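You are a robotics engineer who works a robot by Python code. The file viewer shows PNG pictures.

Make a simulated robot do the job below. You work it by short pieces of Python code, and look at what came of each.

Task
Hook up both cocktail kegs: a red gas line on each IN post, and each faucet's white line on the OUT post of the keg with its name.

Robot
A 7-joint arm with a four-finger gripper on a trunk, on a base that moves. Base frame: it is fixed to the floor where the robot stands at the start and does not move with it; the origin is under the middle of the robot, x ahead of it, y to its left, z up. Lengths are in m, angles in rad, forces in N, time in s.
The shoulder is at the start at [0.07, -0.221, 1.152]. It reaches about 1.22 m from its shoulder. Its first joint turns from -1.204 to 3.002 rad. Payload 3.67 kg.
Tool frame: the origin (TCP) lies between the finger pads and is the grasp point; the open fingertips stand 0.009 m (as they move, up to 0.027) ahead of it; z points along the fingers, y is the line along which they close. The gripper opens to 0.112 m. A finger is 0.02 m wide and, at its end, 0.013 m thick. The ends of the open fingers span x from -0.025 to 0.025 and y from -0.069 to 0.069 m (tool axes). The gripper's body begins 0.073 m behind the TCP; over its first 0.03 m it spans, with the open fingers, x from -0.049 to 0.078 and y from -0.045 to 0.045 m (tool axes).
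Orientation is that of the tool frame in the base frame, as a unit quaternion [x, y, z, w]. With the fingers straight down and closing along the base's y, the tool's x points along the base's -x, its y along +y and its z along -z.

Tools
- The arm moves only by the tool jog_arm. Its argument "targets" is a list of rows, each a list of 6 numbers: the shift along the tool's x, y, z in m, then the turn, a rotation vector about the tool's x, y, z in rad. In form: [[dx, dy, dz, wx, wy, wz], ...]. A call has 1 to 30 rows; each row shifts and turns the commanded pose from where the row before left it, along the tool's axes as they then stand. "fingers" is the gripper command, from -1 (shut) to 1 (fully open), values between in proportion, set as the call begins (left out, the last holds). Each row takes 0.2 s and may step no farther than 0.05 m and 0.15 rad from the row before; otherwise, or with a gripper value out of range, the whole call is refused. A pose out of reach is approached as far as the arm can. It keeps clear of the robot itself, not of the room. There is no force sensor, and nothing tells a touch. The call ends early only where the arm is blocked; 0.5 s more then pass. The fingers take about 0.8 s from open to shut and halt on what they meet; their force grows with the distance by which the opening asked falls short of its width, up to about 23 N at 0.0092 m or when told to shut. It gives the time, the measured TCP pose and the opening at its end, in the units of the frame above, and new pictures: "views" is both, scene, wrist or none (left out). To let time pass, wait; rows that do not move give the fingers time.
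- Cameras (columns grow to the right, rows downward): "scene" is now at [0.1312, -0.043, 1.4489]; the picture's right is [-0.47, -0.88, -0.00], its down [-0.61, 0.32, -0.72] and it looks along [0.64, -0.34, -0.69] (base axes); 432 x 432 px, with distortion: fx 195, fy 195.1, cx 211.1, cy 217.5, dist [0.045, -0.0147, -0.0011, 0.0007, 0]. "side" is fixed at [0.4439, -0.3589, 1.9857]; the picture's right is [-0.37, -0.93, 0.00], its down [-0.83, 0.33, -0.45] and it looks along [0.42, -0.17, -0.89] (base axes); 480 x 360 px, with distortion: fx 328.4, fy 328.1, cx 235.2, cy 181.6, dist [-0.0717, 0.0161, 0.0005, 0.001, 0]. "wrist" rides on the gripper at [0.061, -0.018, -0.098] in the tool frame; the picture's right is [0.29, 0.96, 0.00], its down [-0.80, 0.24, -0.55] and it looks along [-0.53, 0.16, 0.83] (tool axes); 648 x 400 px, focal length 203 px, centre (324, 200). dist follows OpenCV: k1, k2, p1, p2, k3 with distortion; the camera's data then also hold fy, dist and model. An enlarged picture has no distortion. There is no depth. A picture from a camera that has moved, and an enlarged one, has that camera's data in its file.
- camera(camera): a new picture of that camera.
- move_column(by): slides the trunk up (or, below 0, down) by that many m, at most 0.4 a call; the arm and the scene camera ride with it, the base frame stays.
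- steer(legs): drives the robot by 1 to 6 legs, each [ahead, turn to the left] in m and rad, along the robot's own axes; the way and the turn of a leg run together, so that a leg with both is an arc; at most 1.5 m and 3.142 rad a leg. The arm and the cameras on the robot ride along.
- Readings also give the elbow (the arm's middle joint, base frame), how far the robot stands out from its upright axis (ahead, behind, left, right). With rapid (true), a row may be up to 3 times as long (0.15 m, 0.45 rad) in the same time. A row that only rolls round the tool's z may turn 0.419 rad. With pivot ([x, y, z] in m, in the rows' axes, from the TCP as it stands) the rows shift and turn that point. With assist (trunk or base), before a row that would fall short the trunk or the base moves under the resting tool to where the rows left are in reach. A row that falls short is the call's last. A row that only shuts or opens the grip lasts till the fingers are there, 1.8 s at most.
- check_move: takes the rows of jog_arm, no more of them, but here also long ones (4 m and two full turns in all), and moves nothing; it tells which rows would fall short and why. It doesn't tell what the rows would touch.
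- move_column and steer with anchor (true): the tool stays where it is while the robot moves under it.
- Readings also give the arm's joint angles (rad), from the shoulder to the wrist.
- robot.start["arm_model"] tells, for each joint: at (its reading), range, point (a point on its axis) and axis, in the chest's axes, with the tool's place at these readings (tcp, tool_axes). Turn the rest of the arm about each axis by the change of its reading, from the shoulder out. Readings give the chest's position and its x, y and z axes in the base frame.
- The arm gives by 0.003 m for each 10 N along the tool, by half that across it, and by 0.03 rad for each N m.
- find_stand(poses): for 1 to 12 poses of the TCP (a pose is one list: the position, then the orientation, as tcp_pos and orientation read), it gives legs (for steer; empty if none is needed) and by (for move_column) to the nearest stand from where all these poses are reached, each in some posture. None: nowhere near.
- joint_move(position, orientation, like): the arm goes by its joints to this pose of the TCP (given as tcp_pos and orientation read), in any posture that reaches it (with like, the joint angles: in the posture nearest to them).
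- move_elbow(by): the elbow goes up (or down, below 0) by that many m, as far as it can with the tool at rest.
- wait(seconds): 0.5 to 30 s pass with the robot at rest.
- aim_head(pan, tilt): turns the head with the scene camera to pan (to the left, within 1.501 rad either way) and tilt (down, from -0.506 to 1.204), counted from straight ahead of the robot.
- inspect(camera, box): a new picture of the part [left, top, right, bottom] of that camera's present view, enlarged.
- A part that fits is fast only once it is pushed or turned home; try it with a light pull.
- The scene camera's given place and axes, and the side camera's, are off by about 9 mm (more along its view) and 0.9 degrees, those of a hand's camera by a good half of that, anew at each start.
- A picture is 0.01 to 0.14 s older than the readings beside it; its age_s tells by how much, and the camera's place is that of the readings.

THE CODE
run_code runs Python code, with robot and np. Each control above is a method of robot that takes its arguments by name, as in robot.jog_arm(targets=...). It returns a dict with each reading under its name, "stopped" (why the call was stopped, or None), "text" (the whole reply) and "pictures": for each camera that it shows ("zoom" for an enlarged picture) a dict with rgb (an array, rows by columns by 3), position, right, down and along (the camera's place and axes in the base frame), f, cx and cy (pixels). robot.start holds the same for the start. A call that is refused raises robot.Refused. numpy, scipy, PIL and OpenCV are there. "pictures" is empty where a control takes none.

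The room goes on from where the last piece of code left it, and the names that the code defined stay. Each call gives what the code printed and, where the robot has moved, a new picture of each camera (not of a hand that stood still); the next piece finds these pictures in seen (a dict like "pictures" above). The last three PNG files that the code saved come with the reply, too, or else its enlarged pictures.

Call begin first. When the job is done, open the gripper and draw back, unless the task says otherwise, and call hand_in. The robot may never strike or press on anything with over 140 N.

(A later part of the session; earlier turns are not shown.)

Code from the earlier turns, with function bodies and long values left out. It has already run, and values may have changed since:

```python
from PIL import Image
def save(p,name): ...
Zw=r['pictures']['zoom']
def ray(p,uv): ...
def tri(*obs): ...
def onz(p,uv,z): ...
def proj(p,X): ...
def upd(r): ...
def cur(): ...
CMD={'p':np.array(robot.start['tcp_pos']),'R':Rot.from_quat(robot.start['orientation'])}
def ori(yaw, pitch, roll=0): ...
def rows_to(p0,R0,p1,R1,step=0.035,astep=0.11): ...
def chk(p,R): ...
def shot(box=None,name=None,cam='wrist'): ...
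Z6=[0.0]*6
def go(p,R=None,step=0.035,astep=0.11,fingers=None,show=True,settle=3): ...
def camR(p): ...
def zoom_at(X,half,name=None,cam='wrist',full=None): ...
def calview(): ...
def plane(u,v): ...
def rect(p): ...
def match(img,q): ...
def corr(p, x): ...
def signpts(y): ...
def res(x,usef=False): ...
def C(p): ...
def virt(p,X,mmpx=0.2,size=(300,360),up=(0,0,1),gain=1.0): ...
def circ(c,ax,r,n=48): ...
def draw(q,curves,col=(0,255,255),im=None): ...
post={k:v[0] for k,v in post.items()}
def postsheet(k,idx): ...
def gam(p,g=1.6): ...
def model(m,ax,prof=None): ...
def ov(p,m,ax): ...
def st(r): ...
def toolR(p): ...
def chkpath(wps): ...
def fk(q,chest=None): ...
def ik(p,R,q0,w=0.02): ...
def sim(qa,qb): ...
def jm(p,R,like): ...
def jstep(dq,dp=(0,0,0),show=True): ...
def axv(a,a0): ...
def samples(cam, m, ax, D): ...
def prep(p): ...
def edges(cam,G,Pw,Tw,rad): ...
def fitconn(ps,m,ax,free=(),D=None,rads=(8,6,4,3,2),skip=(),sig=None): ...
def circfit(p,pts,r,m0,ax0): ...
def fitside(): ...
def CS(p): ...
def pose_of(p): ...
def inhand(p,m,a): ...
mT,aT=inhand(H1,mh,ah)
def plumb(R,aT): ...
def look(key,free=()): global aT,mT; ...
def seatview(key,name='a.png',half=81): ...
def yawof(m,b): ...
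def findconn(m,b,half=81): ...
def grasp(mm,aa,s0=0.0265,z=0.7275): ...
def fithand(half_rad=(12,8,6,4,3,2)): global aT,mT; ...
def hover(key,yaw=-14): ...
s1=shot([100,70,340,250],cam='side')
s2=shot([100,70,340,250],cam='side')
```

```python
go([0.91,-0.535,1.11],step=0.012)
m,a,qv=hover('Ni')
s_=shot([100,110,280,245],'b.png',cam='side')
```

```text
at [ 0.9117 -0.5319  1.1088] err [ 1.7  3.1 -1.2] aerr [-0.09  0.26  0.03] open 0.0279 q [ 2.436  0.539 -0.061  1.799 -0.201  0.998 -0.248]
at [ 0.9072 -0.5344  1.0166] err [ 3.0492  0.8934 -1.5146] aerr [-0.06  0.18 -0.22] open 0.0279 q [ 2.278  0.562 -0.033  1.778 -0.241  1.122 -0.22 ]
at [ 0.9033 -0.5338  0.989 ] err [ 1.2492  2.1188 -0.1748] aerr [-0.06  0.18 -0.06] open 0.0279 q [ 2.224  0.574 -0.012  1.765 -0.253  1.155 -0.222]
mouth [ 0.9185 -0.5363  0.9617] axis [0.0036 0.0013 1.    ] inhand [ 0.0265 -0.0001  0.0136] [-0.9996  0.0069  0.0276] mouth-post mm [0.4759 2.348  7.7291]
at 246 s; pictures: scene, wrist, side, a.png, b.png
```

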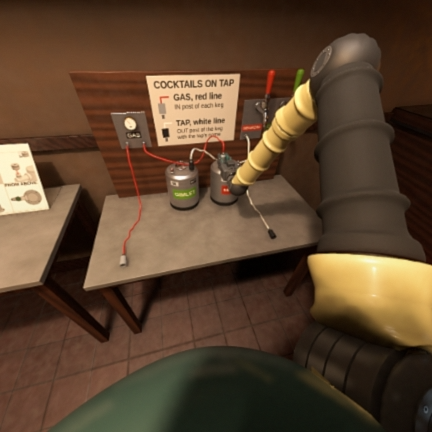

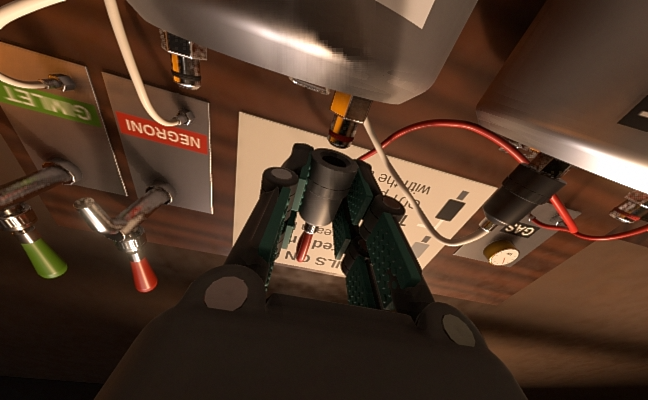

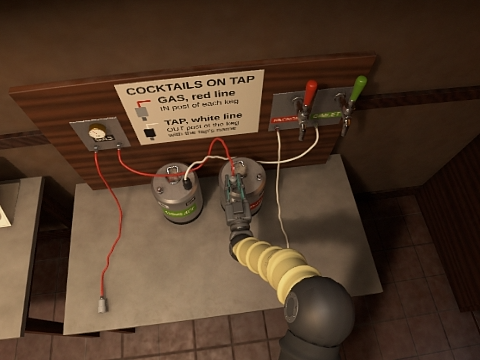

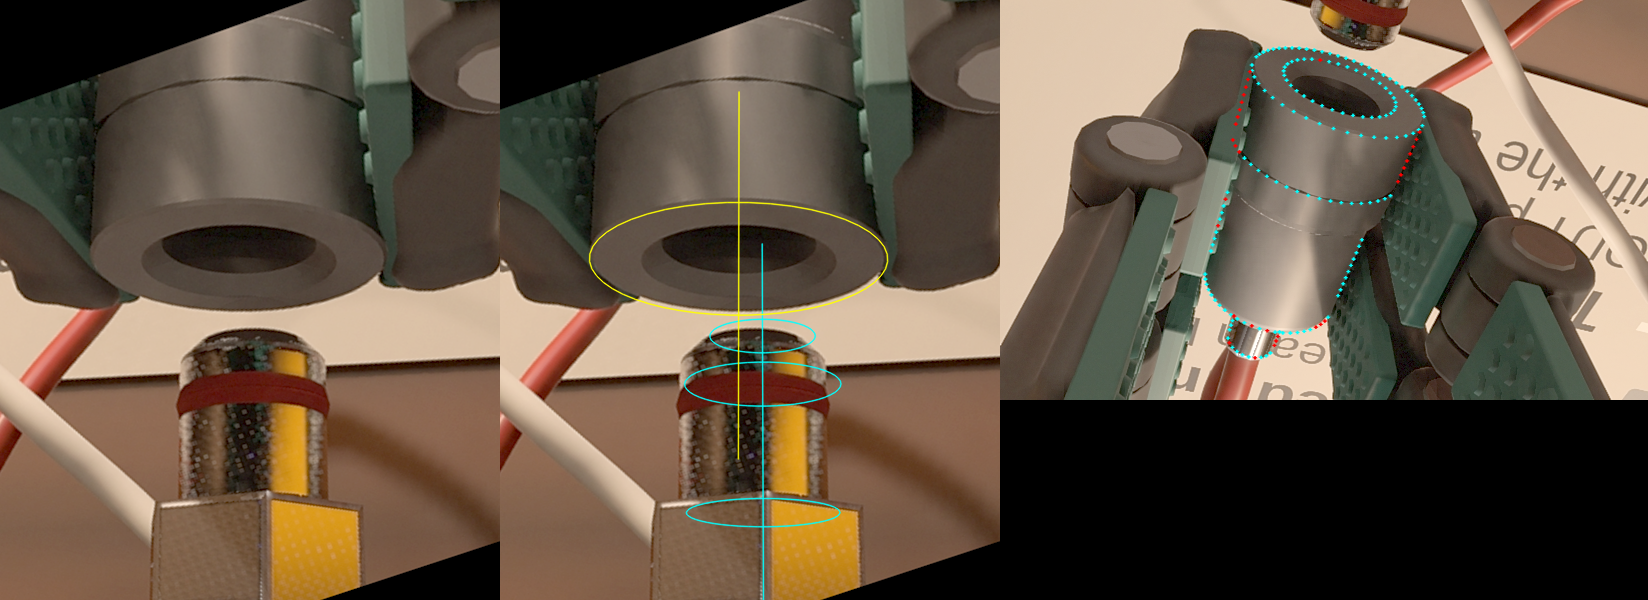

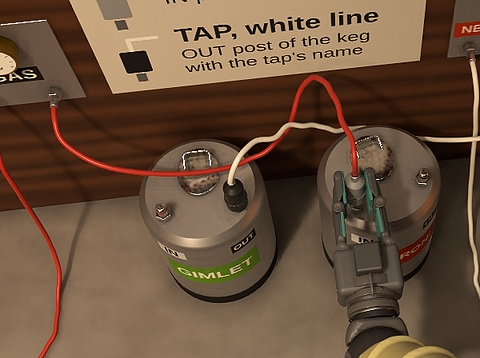

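```python
go(CMD['p']+0.0015*qv['right']-[0,0,0.004],step=0.002,settle=3)
go(CMD['p']-[0,0,0.008],step=0.002,settle=4); upd(robot.wait(seconds=0.5))
m,a,qv=look('Ni')
```

```text
at [ 0.9036 -0.5357  0.9833] err [ 1.6751  1.7135 -1.8748] aerr [-0.06  0.18 -0.22] open 0.0279 q [ 2.215  0.578 -0.012  1.759 -0.257  1.159 -0.218]
at [ 0.9043 -0.5344  0.9748] err [ 2.3751  3.0135 -2.3748] aerr [-0.02 -0.16 -0.14] open 0.0279 q [ 2.197  0.578 -0.007  1.752 -0.262  1.173 -0.213]
mouth [ 0.9184 -0.5383  0.9493] axis [-0.0022  0.0018  1.    ] inhand [ 0.0266 -0.0001  0.0135] [-0.9996  0.0067  0.027 ] mouth-post mm [ 0.3719  0.3892 -4.727 ]
at 250 s; pictures: scene, wrist, side, a.png
```

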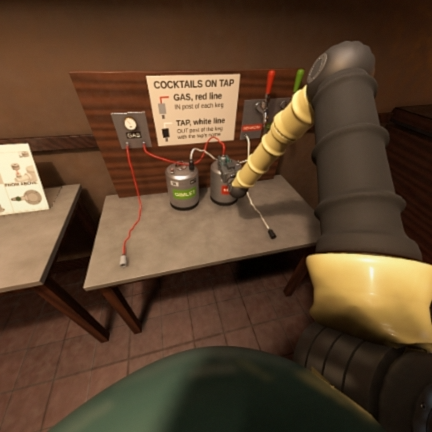

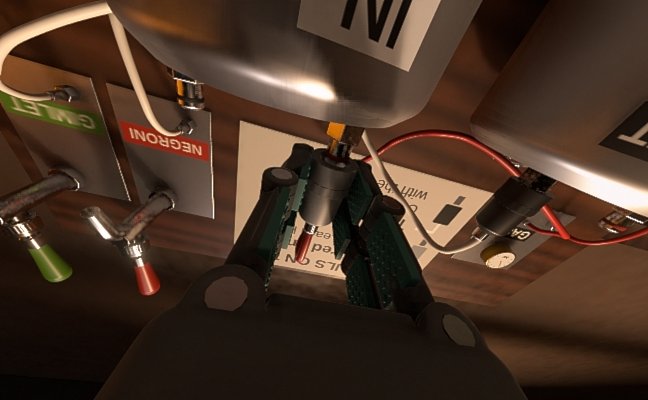

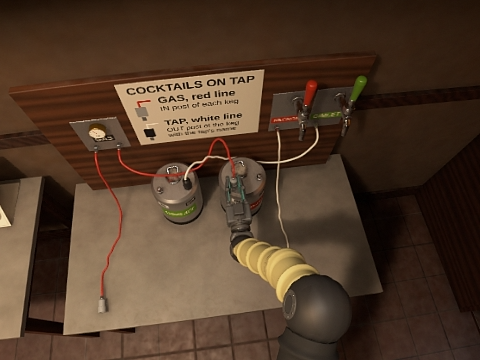

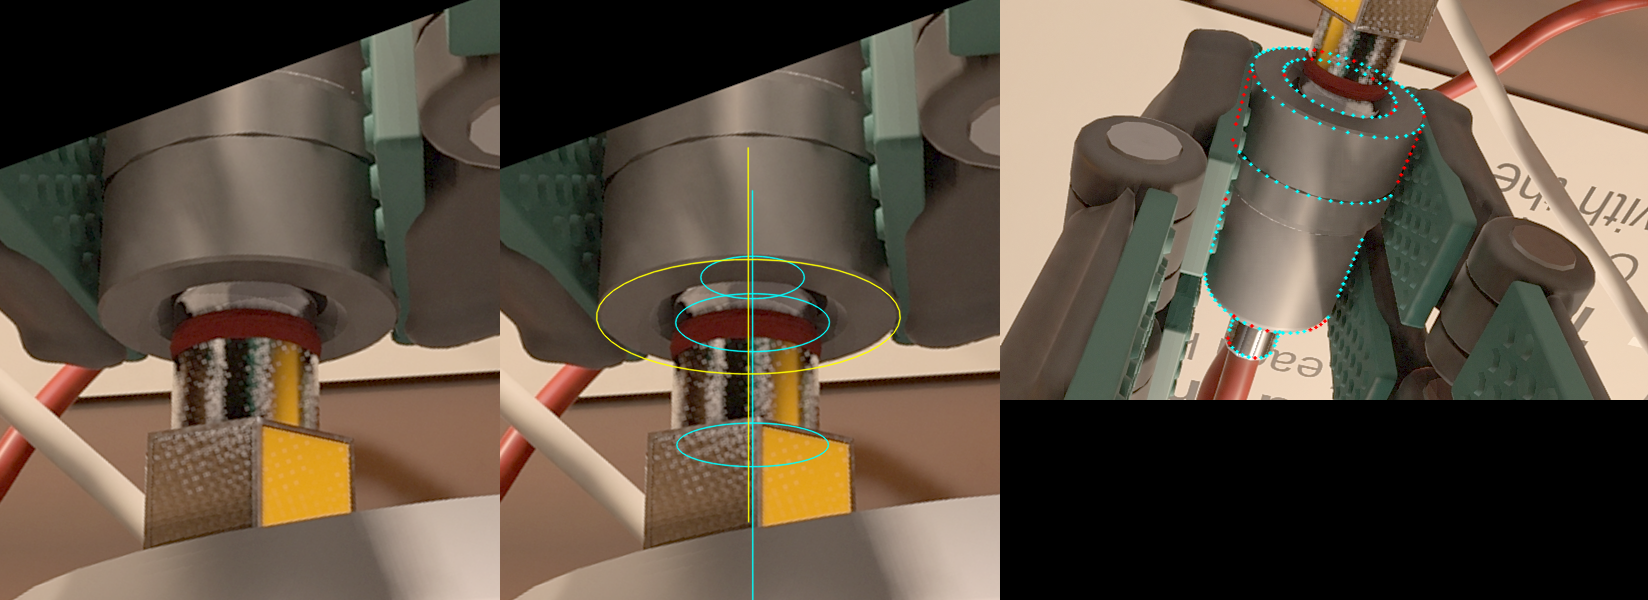

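```python
def pushhome(key,dzs):
    z0=CMD['p'][2]; qs=[]
    for dz in dzs:
        go([*CMD['p'][:2],z0+dz],step=0.002,settle=3); upd(robot.wait(seconds=0.7))
        m,a,qv=look(key); qs.append(qv['rgb'][150:])
    Image.fromarray(np.hstack(qs)).save('b.png'); return z0
z0=pushhome('Ni',(-0.018,-0.0245,-0.0095))
```

```text
at [ 0.9042 -0.5345  0.9635] err [2.2751 2.9135 4.3252] aerr [-0.3  -0.45 -0.22] open 0.0279 q [ 2.166  0.576  0.002  1.737 -0.264  1.189 -0.208]
mouth [ 0.9193 -0.5376  0.938 ] axis [-0.0116  0.0037  0.9999] inhand [0.0264 0.     0.0137] [-0.9997  0.0051  0.024 ] mouth-post mm [  1.2321   1.0639 -15.9605]
at [ 0.9048 -0.5356  0.9585] err [2.8751 1.8135 5.8252] aerr [-0.44 -0.92 -0.15] open 0.0279 q [ 2.152  0.576  0.005  1.73  -0.267  1.201 -0.206]
mouth [ 0.9175 -0.5393  0.9311] axis [0.0273 0.0294 0.9992] inhand [ 0.0277 -0.0014  0.0113] [-0.9973  0.0396  0.0612] mouth-post mm [ -0.5238  -0.5879 -22.872 ]
at [ 0.9036 -0.534   0.9597] err [ 1.6751  3.4135 -7.9748] aerr [0.16 0.72 0.11] open 0.0279 q [ 2.176  0.576 -0.005  1.745 -0.262  1.168 -0.208]
mouth [ 0.9185 -0.5393  0.9342] axis [0.0752 0.0276 0.9968] inhand [ 0.0265 -0.0011  0.0129] [-0.9955  0.0508  0.0802] mouth-post mm [  0.4647  -0.6556 -19.7956]
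at 259 s; pictures: scene, wrist, side, a.png, b.png
```

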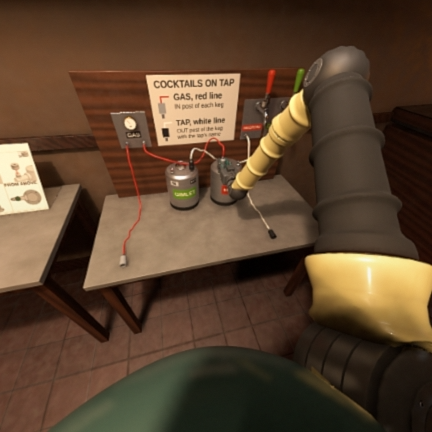

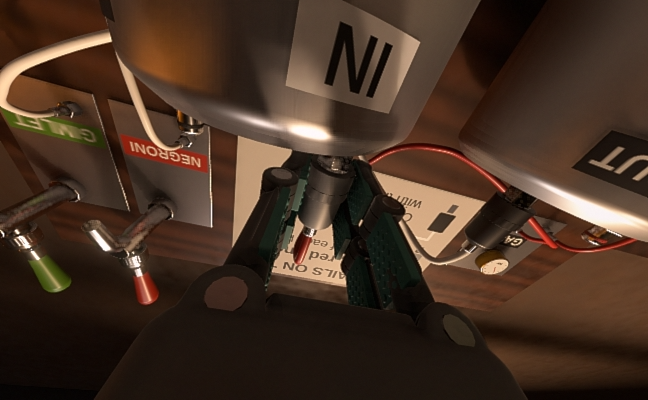

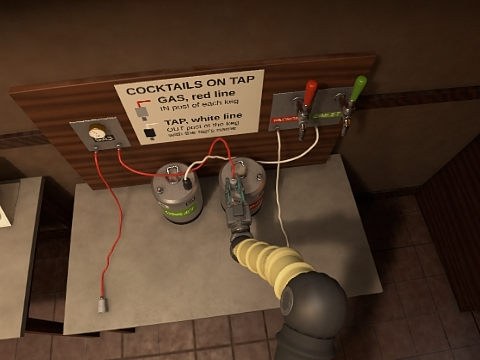

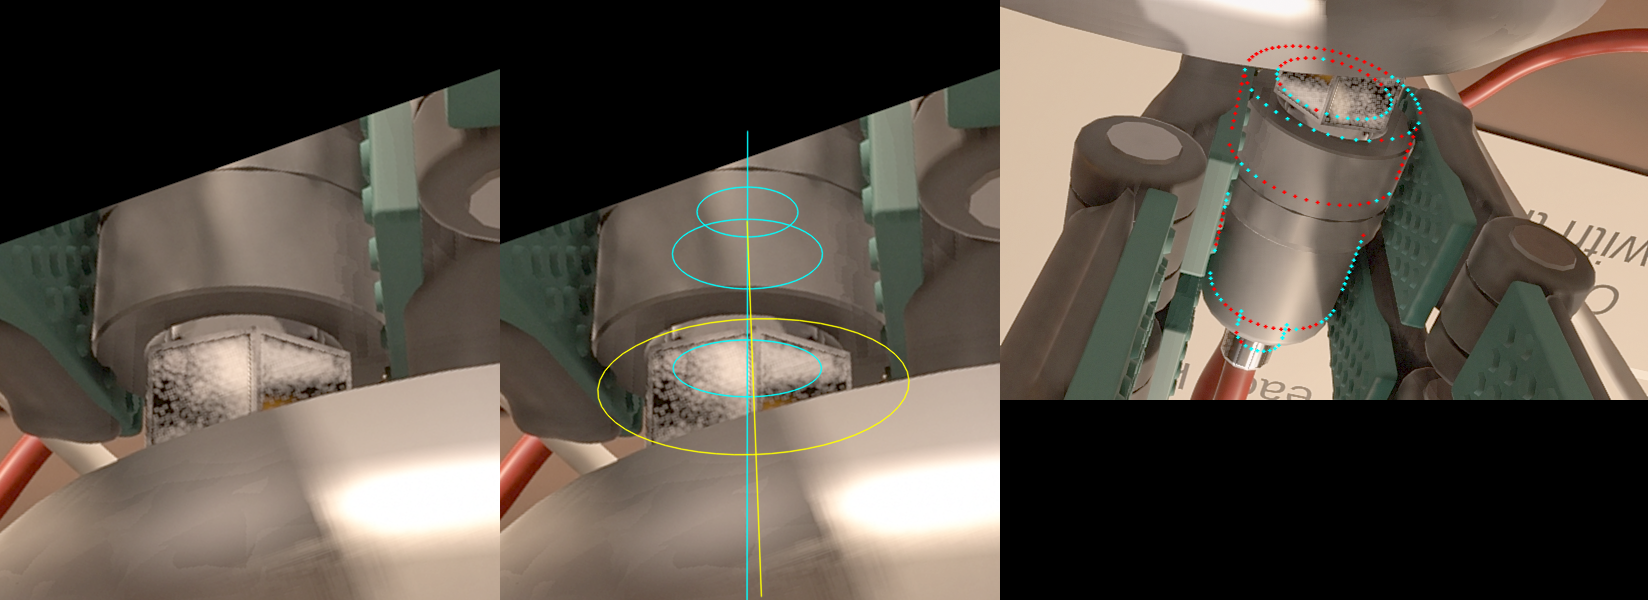

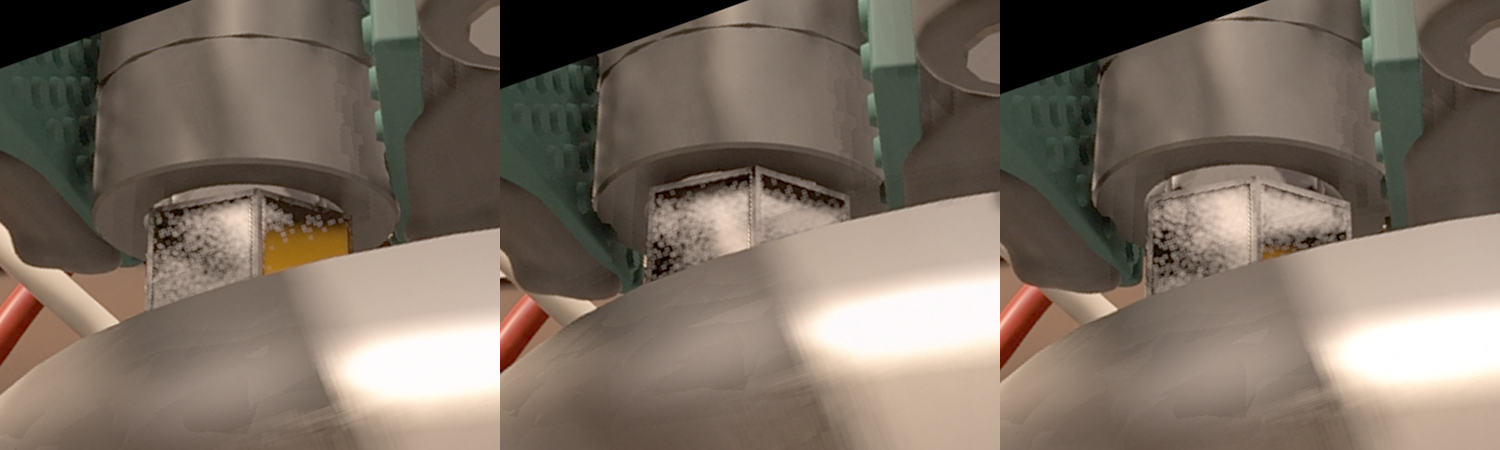

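```python
def release(key,zpress,zneutral):
    go([*CMD['p'][:2],zpress],step=0.003,settle=3)
    go([*CMD['p'][:2],zneutral],step=0.003,settle=2)
    r=upd(robot.jog_arm(targets=[Z6]*5,fingers=0.0)); print(r['opening'])
    zt=CMD['R'].apply([0,0,1.]); zt[2]=0
    go(CMD['p']-0.05*zt+[0,0,0.004],step=0.01)
    go([*(CMD['p']-0.04*zt)[:2],1.002],step=0.015); upd(robot.wait(seconds=1.0))
    seatview(key)
release('Ni',0.9545,0.959)
s_=shot([140,110,340,260],'b.png',cam='side')
```

```text
at [ 0.904  -0.5347  0.9598] err [2.0751 2.7135 5.3   ] aerr [-0.32 -0.61 -0.22] open 0.0279 q [ 2.157  0.576  0.002  1.731 -0.265  1.196 -0.204]
at [ 0.9041 -0.5347  0.9599] err [2.1751 2.7135 0.9   ] aerr [-0.19 -0.22 -0.13] open 0.0279 q [ 2.162  0.574  0.     1.737 -0.264  1.189 -0.206]
0.0556
at [ 0.8547 -0.5249  0.9631] err [1.272  0.4177 0.1   ] aerr [ 0.2   0.31 -0.14] open 0.0556 q [ 2.231  0.599 -0.038  1.873 -0.276  1.255 -0.232]
at [ 0.8171 -0.5131  1.0022] err [2.4695 2.541  0.2   ] aerr [ 0.1   0.16 -0.22] open 0.0556 q [ 2.351  0.6   -0.089  1.998 -0.271  1.276 -0.258]
at 267 s; pictures: scene, wrist, side, a.png, b.png
```

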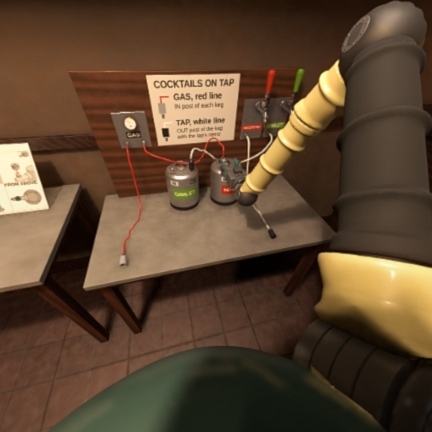

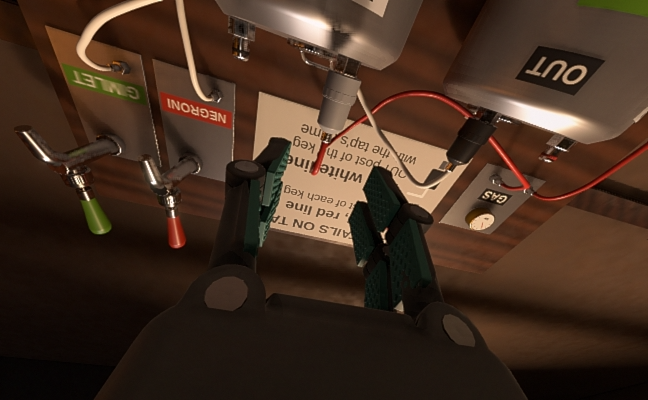

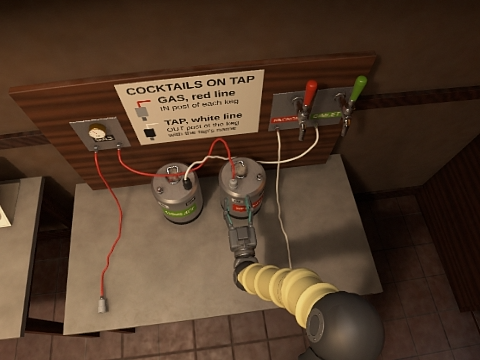

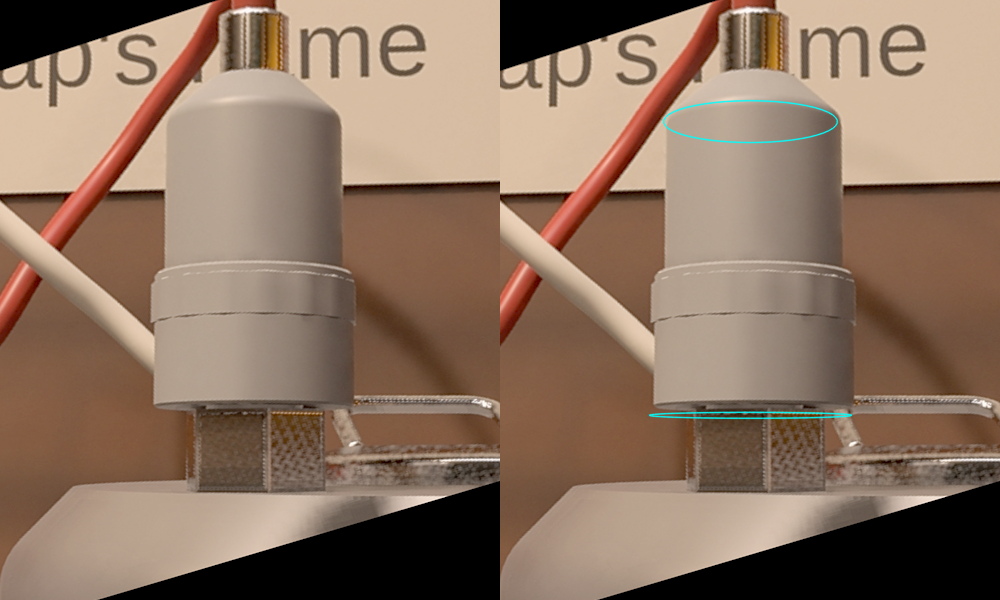

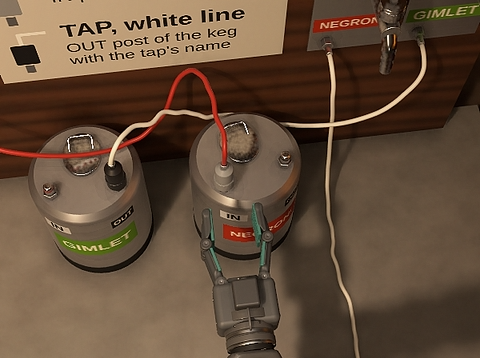

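```python
w1m=onz(CS(Zw),(145,218),0.7125); w1b=onz(CS(Zw),(129,125),0.7115); print(w1m,w1b,yawof(w1m,w1b))
go([0.74,-0.48,0.99],ori(-18,60),fingers=0.3,astep=0.08)
go([0.67,-0.48,0.91],ori(-20,20),astep=0.06,step=0.02)
go([0.63,-0.50,0.86],ori(-20,0),astep=0.06,step=0.02)
gp=w1m+0.026*(w1b-w1m)/np.linalg.norm(w1b-w1m)
go([gp[0],gp[1],0.80],ori(-16,0),step=0.02)
```

```text
[ 0.5489 -0.6327  0.7125] [ 0.6056 -0.6496  0.7115] -16.53399675743035
at [ 0.7421 -0.4779  0.9891] err [ 2.1  2.1 -0.9] aerr [-0.07 -0.03  0.15] open 0.0726 q [ 2.578  0.443 -0.188  2.173  0.073  0.735 -0.326]
at [ 0.6702 -0.4783  0.9104] err [0.2 1.7 0.4] aerr [-0.28  0.03 -0.29] open 0.0726 q [ 2.517  0.248 -0.328  2.061  0.255 -0.065 -0.307]
at [ 0.6294 -0.4986  0.8596] err [-0.6  1.4 -0.4] aerr [-0.09  0.13 -0.04] open 0.0726 q [ 2.391  0.243 -0.391  1.934  0.222 -0.44  -0.297]
at [ 0.5753 -0.6409  0.8022] err [ 1.5108 -0.7747  2.2   ] aerr [-0.08  0.24 -0.21] open 0.0726 q [ 2.349  0.494 -0.492  1.827  0.099 -0.414 -0.489]
at 277 s; pictures: scene, wrist, side
```

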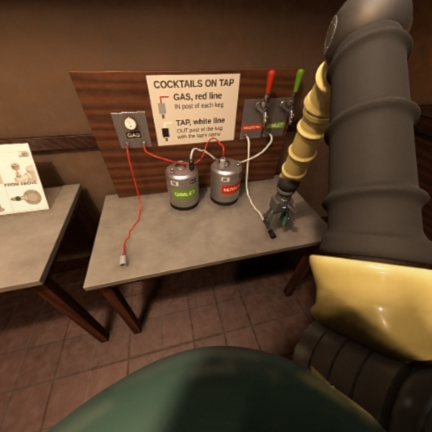

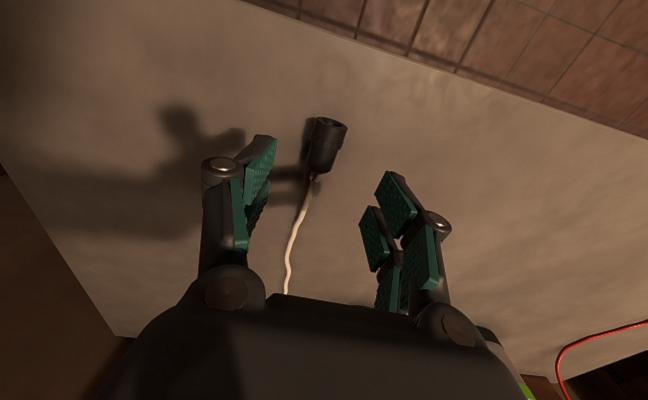

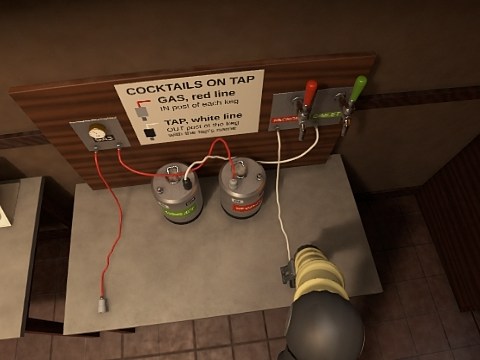

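```python
go([gp[0],gp[1],0.76],step=0.012,settle=4); upd(robot.wait(seconds=2.0))
mm,aa=findconn(w1m,w1b)
```

```text
at [ 0.5749 -0.6397  0.7595] err [ 1.1108  0.4253 -0.5   ] aerr [-0.08  0.24 -0.21] open 0.0726 q [ 2.276  0.527 -0.452  1.803  0.101 -0.367 -0.487]
mouth [ 0.5437 -0.6334  0.7151] axis [ 0.9608 -0.276  -0.0243] yaw -16.02942193121487
at 280 s; pictures: scene, wrist, side, a.png
```

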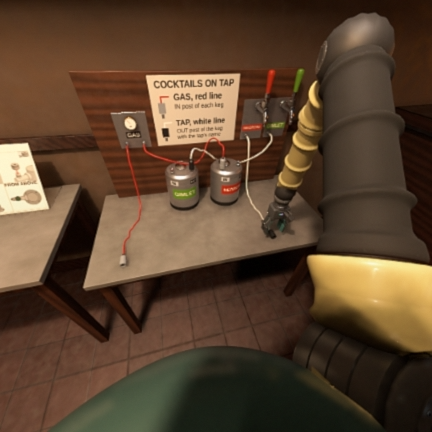

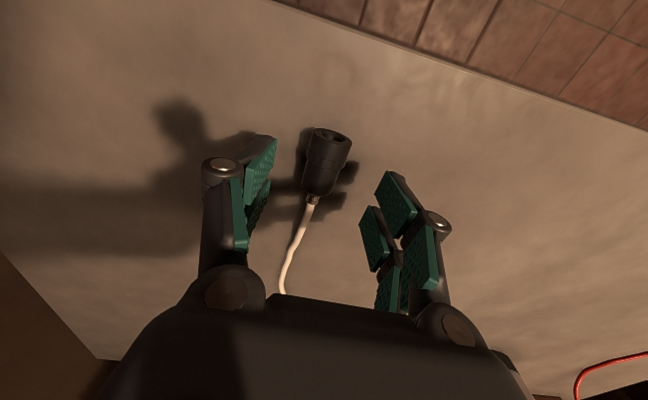

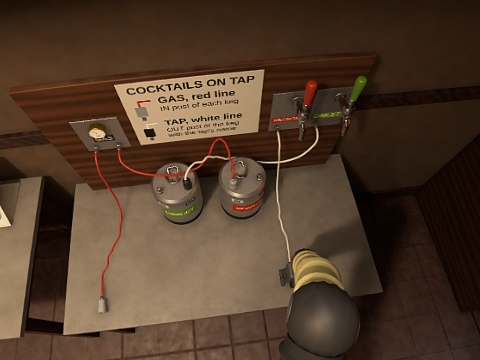

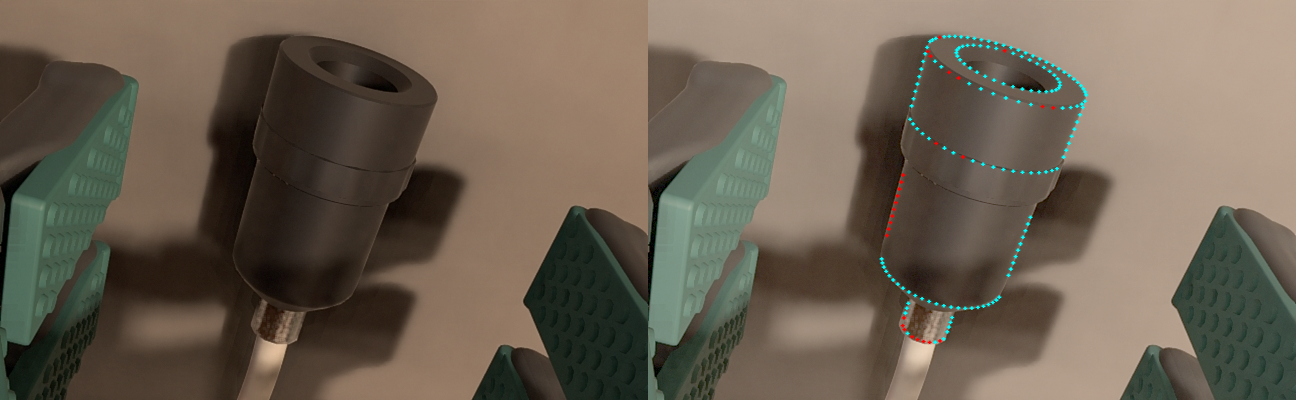

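```python
grasp(mm,aa,s0=0.0275)
go(CMD['p']+[0.02,0,0.08],step=0.015)
go([0.63,-0.54,0.87],ori(-20,0),step=0.02)
go([0.67,-0.52,0.92],ori(-20,20),astep=0.06,step=0.02)
go([0.72,-0.53,1.00],ori(-18,55),astep=0.06,step=0.02)
```

```text
at [ 0.5706 -0.639   0.7468] err [0.4868 2.0171 1.8   ] aerr [-0.08  0.24  0.29] open 0.0616 q [ 2.255  0.541 -0.44   1.801  0.094 -0.346 -0.496]
at [ 0.5708 -0.6406  0.7273] err [ 1.0276  1.8291 -0.2   ] aerr [-0.08  0.24  0.29] open 0.0616 q [ 2.222  0.559 -0.422  1.785  0.094 -0.33  -0.497]
0.0278 [0.5709, -0.6407, 0.7275]
at [ 0.5916 -0.6427  0.8064] err [ 1.8276 -0.2709 -1.1   ] aerr [0.05 0.34 0.16] open 0.0278 q [ 2.332  0.478 -0.489  1.791  0.131 -0.449 -0.51 ]
at [ 0.632  -0.5404  0.8707] err [ 2.  -0.4  0.7] aerr [ 0.04  0.23 -0.15] open 0.0278 q [ 2.398  0.283 -0.436  1.883  0.213 -0.489 -0.342]
at [ 0.6734 -0.5191  0.919 ] err [ 3.4  0.9 -1. ] aerr [-0.37  0.3  -0.19] open 0.0278 q [ 2.529  0.291 -0.375  2.012  0.241 -0.117 -0.356]
at [ 0.7223 -0.5273  1.0002] err [2.3 2.7 0.2] aerr [-0.1   0.12 -0.23] open 0.0278 q [ 2.676  0.518 -0.269  2.15   0.075  0.564 -0.421]
at 295 s; pictures: scene, wrist, side
```

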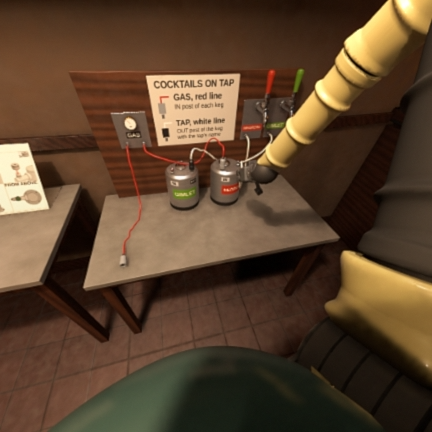

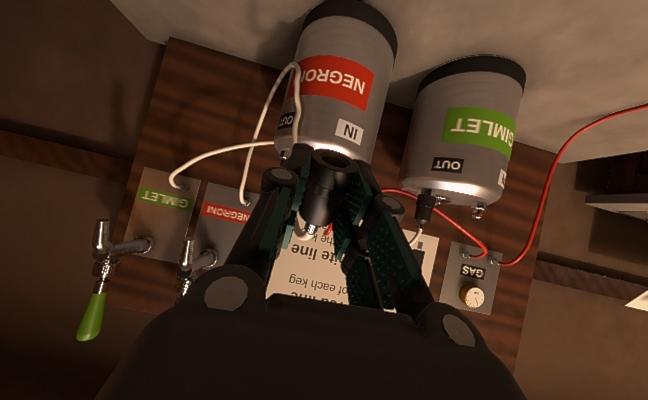

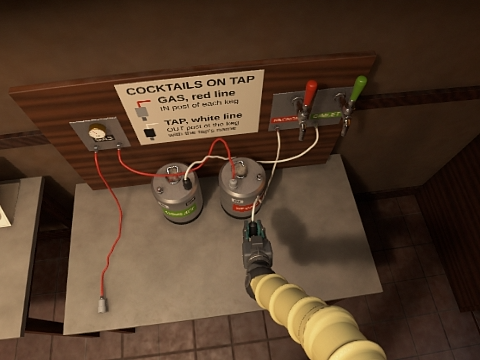

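```python
go([0.72,-0.66,1.12],ori(-14,90),astep=0.06,step=0.02)
go([0.82,-0.665,1.15],step=0.015); upd(robot.wait(seconds=0.5))
s1=shot([180,70,380,220],cam='side')
go([0.90,-0.645,1.11],step=0.012); upd(robot.wait(seconds=1.0))
s2=shot([180,70,380,220],cam='side')
Image.fromarray(np.hstack([s1['rgb'],s2['rgb']])).save('a.png')
fithand()
```

```text
at [ 0.7227 -0.6577  1.1186] err [ 2.7  2.3 -1.4] aerr [-0.06  0.17 -0.05] open 0.0278 q [ 2.801  0.696 -0.48   2.054 -0.541  1.021 -0.14 ]
at [ 0.8217 -0.6625  1.1489] err [ 1.7  2.5 -1.1] aerr [ 0.01  0.08 -0.14] open 0.0278 q [ 2.649  0.606 -0.356  1.85  -0.463  0.915 -0.04 ]
at [ 0.9033 -0.6421  1.1082] err [ 3.3  2.9 -1.8] aerr [-0.14  0.18 -0.13] open 0.0278 q [ 2.447  0.571 -0.223  1.688 -0.379  0.904 -0.042]
[ 0.0263 -0.0001  0.0134] [-0.9993  0.0108  0.0349]
at 304 s; pictures: scene, wrist, side, a.png, b.png
```

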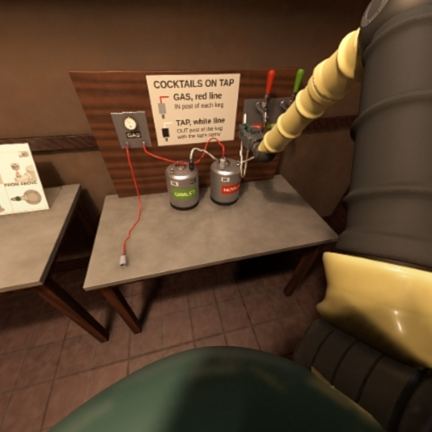

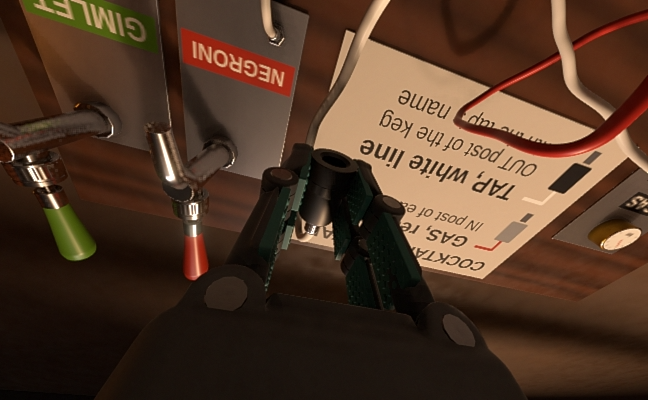

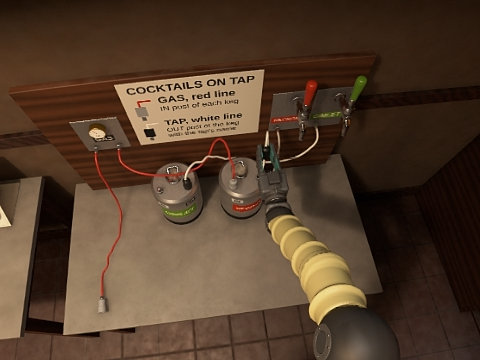

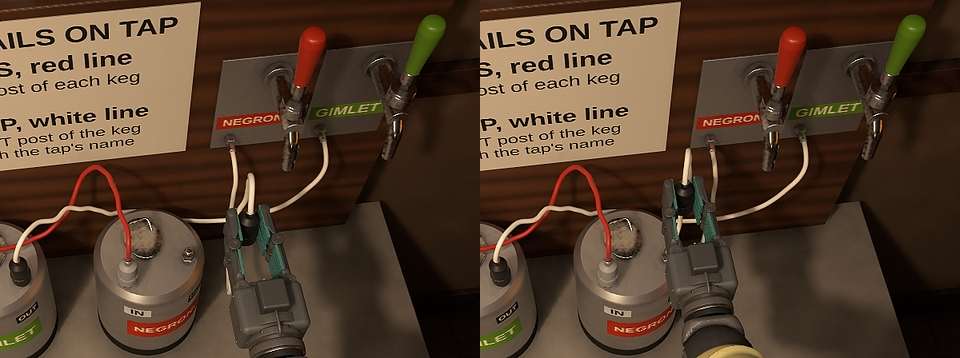

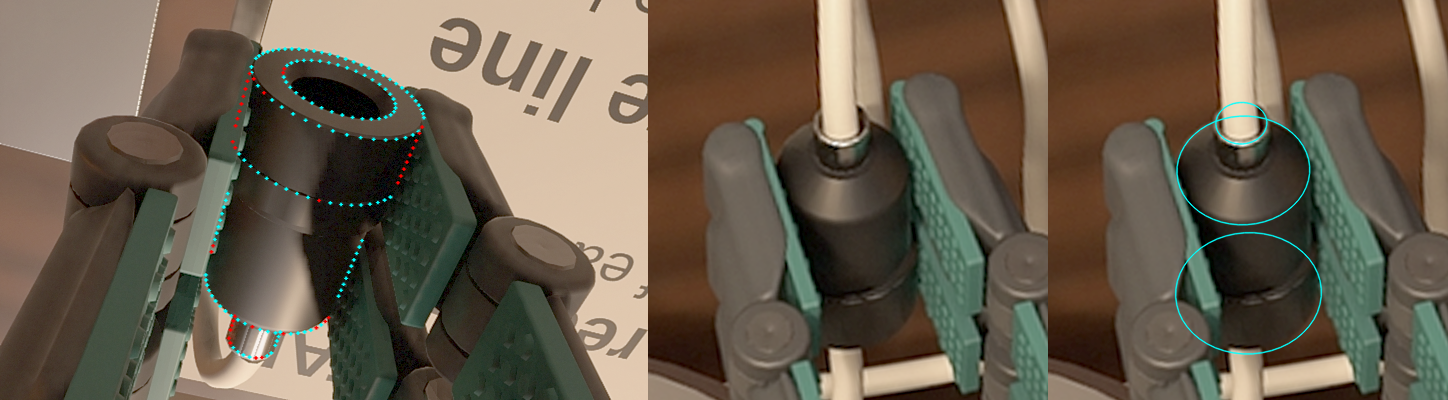

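```python
s1=shot([200,120,290,210],cam='scene')
m,a,qv=hover('No')
s2=shot([200,120,290,210],cam='scene')
Image.fromarray(np.hstack([s1['rgb'],s2['rgb']])).save('b.png')
```

```text
at [ 0.9104 -0.6343  1.0167] err [ 3.3072  0.6458 -1.1429] aerr [-0.18  0.22 -0.14] open 0.0278 q [ 2.262  0.595 -0.15   1.644 -0.368  1.054 -0.049]
at [ 0.9064 -0.6327  0.9879] err [ 1.4072  2.6979 -0.7429] aerr [-0.26  0.23 -0.22] open 0.0278 q [ 2.21   0.604 -0.136  1.634 -0.372  1.091 -0.047]
mouth [ 0.9217 -0.636   0.9609] axis [ 0.0043 -0.0027  1.    ] inhand [ 0.0262 -0.0001  0.0136] [-0.9993  0.0037  0.0363] mouth-post mm [0.7303 2.2535 6.9156]
at 309 s; pictures: scene, wrist, side, a.png, b.png
```

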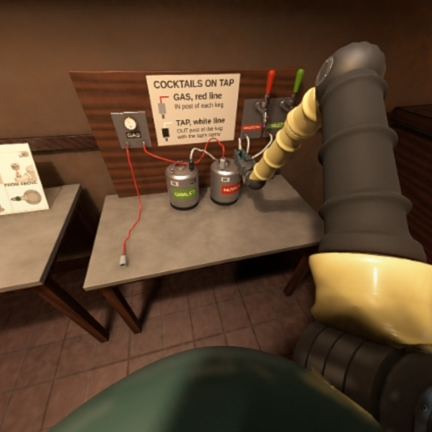

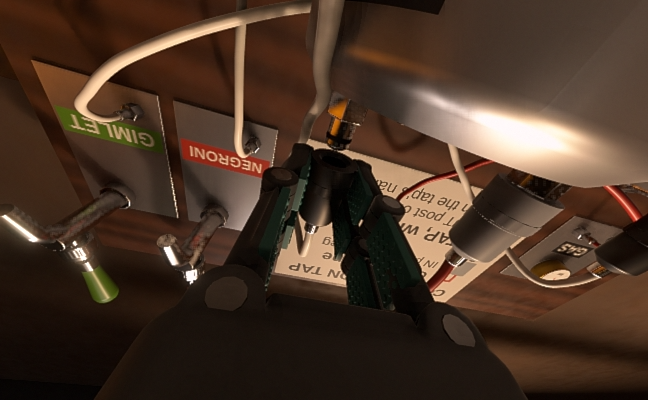

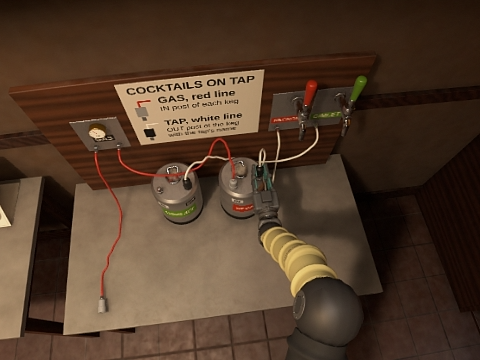

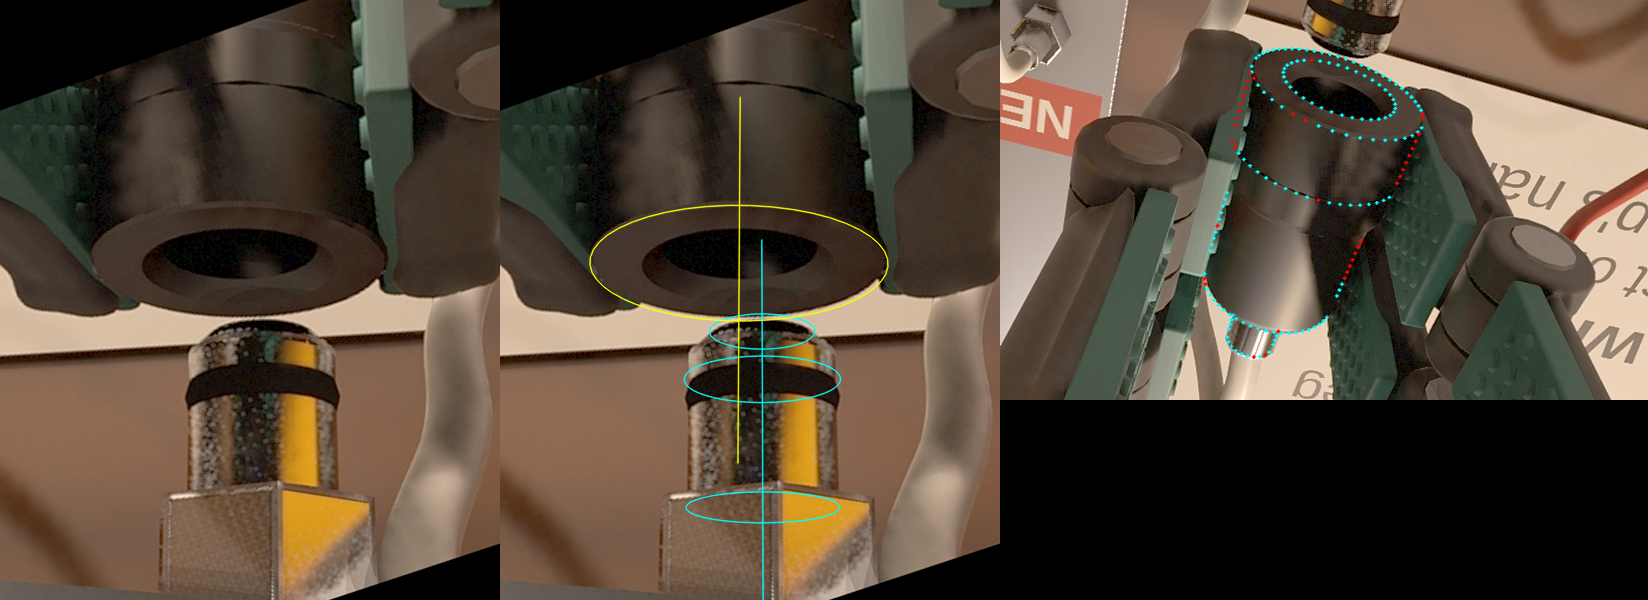

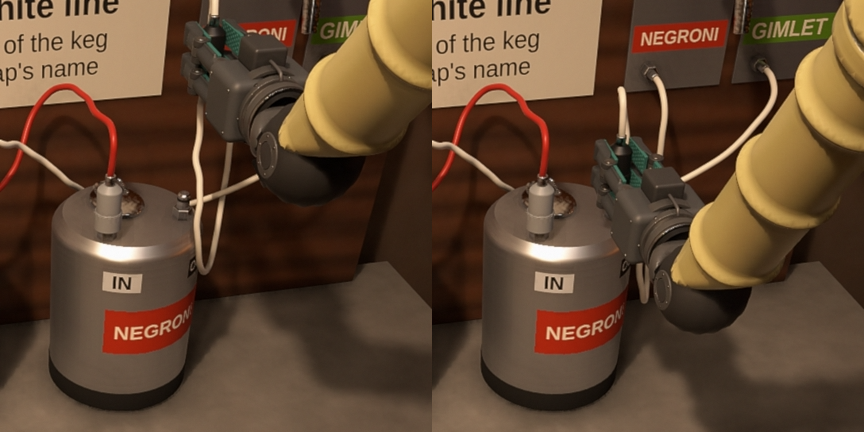

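```python
hd=qv['along'].copy(); hd[2]=0; hd/=np.linalg.norm(hd)
go(CMD['p']+0.0023*qv['right']-0.0005*hd-[0,0,0.003],step=0.002,settle=3)
go(CMD['p']-[0,0,0.008],step=0.002,settle=4); upd(robot.wait(seconds=0.5))
m,a,qv=look('No')
```

```text
at [ 0.9078 -0.6363  0.9836] err [ 3.4994  1.3475 -2.0429] aerr [-0.26  0.23 -0.22] open 0.0278 q [ 2.203  0.606 -0.136  1.628 -0.377  1.093 -0.044]
at [ 0.9067 -0.6344  0.9763] err [ 2.3994  3.2475 -1.3429] aerr [-0.26  0.23 -0.22] open 0.0278 q [ 2.19   0.607 -0.131  1.625 -0.375  1.1   -0.044]
mouth [ 0.9209 -0.6376  0.951 ] axis [ 0.004 -0.005  1.   ] inhand [ 0.0264 -0.0002  0.0133] [-0.9993  0.0044  0.0379] mouth-post mm [-0.1063  0.647  -3.0009]
at 313 s; pictures: scene, wrist, side, a.png
```

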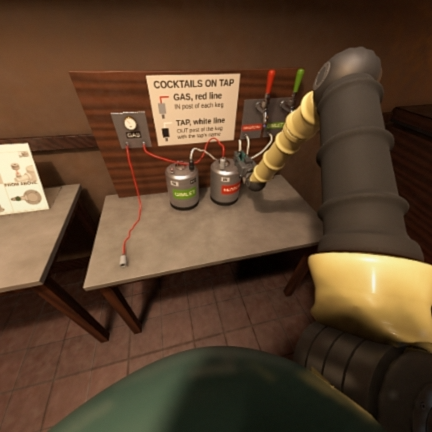

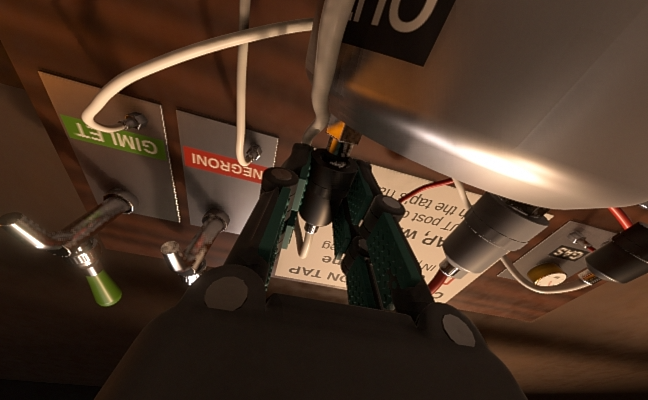

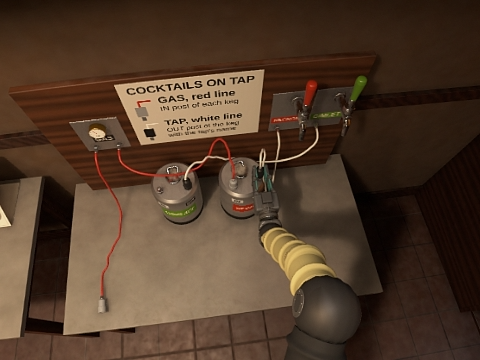

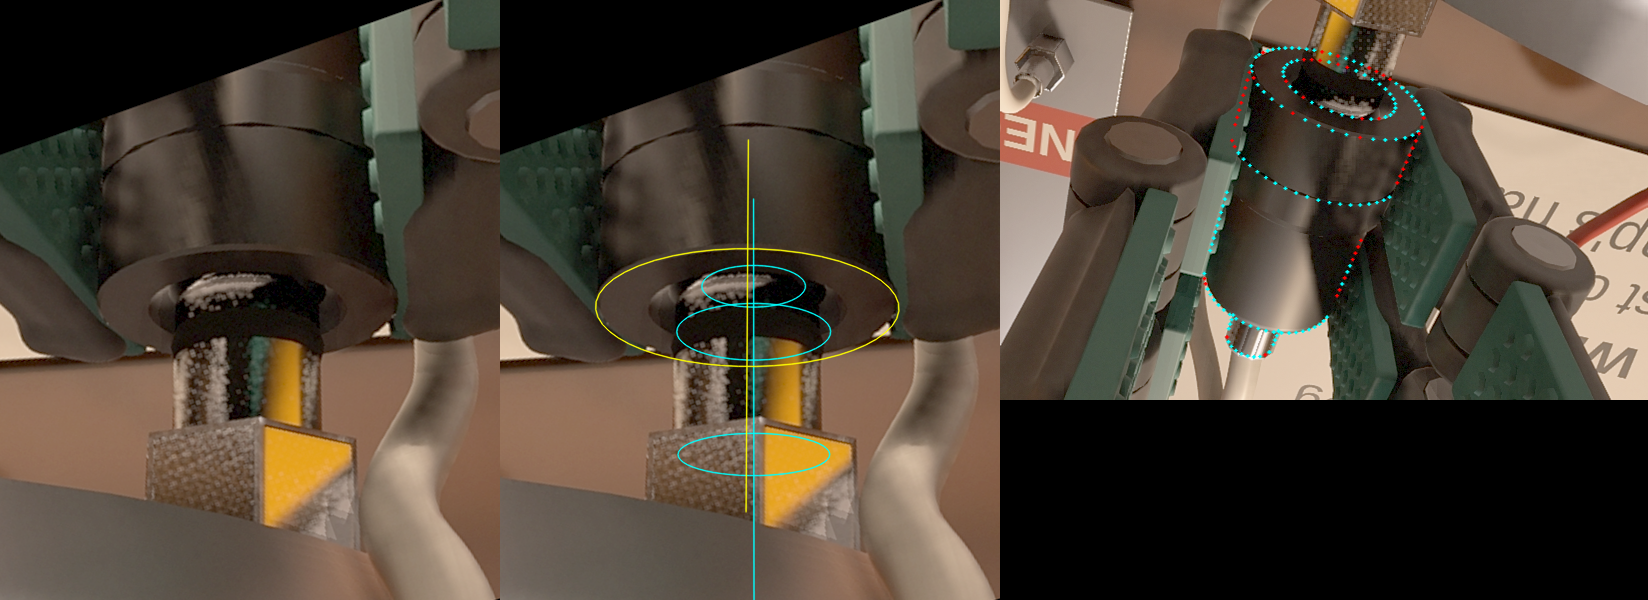

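```python
z0=pushhome('No',(-0.012,-0.018,-0.0215))
```

```text
at [ 0.9058 -0.6335  0.9686] err [1.4994 4.1475 2.9571] aerr [-0.4  -0.24 -0.15] open 0.0278 q [ 2.169  0.611 -0.124  1.614 -0.38   1.117 -0.04 ]
mouth [ 0.9219 -0.6393  0.9434] axis [-0.0077 -0.0016  1.    ] inhand [ 0.0261 -0.0001  0.0138] [-0.9994  0.0038  0.0339] mouth-post mm [  0.9184  -1.104  -10.6379]
at [ 0.9056 -0.6345  0.9669] err [1.2994 3.1475 7.2571] aerr [-0.7  -0.69 -0.39] open 0.0278 q [ 2.159  0.611 -0.12   1.607 -0.379  1.127 -0.042]
mouth [ 0.9206 -0.6382  0.9416] axis [-0.0121  0.0055  0.9999] inhand [ 0.0262 -0.0002  0.0136] [-0.9993  0.0049  0.0363] mouth-post mm [ -0.436    0.0301 -12.3641]
at [ 0.9061 -0.6355  0.9647] err [1.7994 2.1475 8.5571] aerr [-0.82 -1.   -0.32] open 0.0278 q [ 2.154  0.611 -0.119  1.606 -0.379  1.133 -0.042]
mouth [ 0.922  -0.6387  0.9412] axis [-0.0181  0.0044  0.9998] inhand [ 0.0262 -0.0001  0.0136] [-0.9993  0.0027  0.0373] mouth-post mm [  0.9886  -0.487  -12.7933]
at 320 s; pictures: scene, wrist, side, a.png, b.png
```

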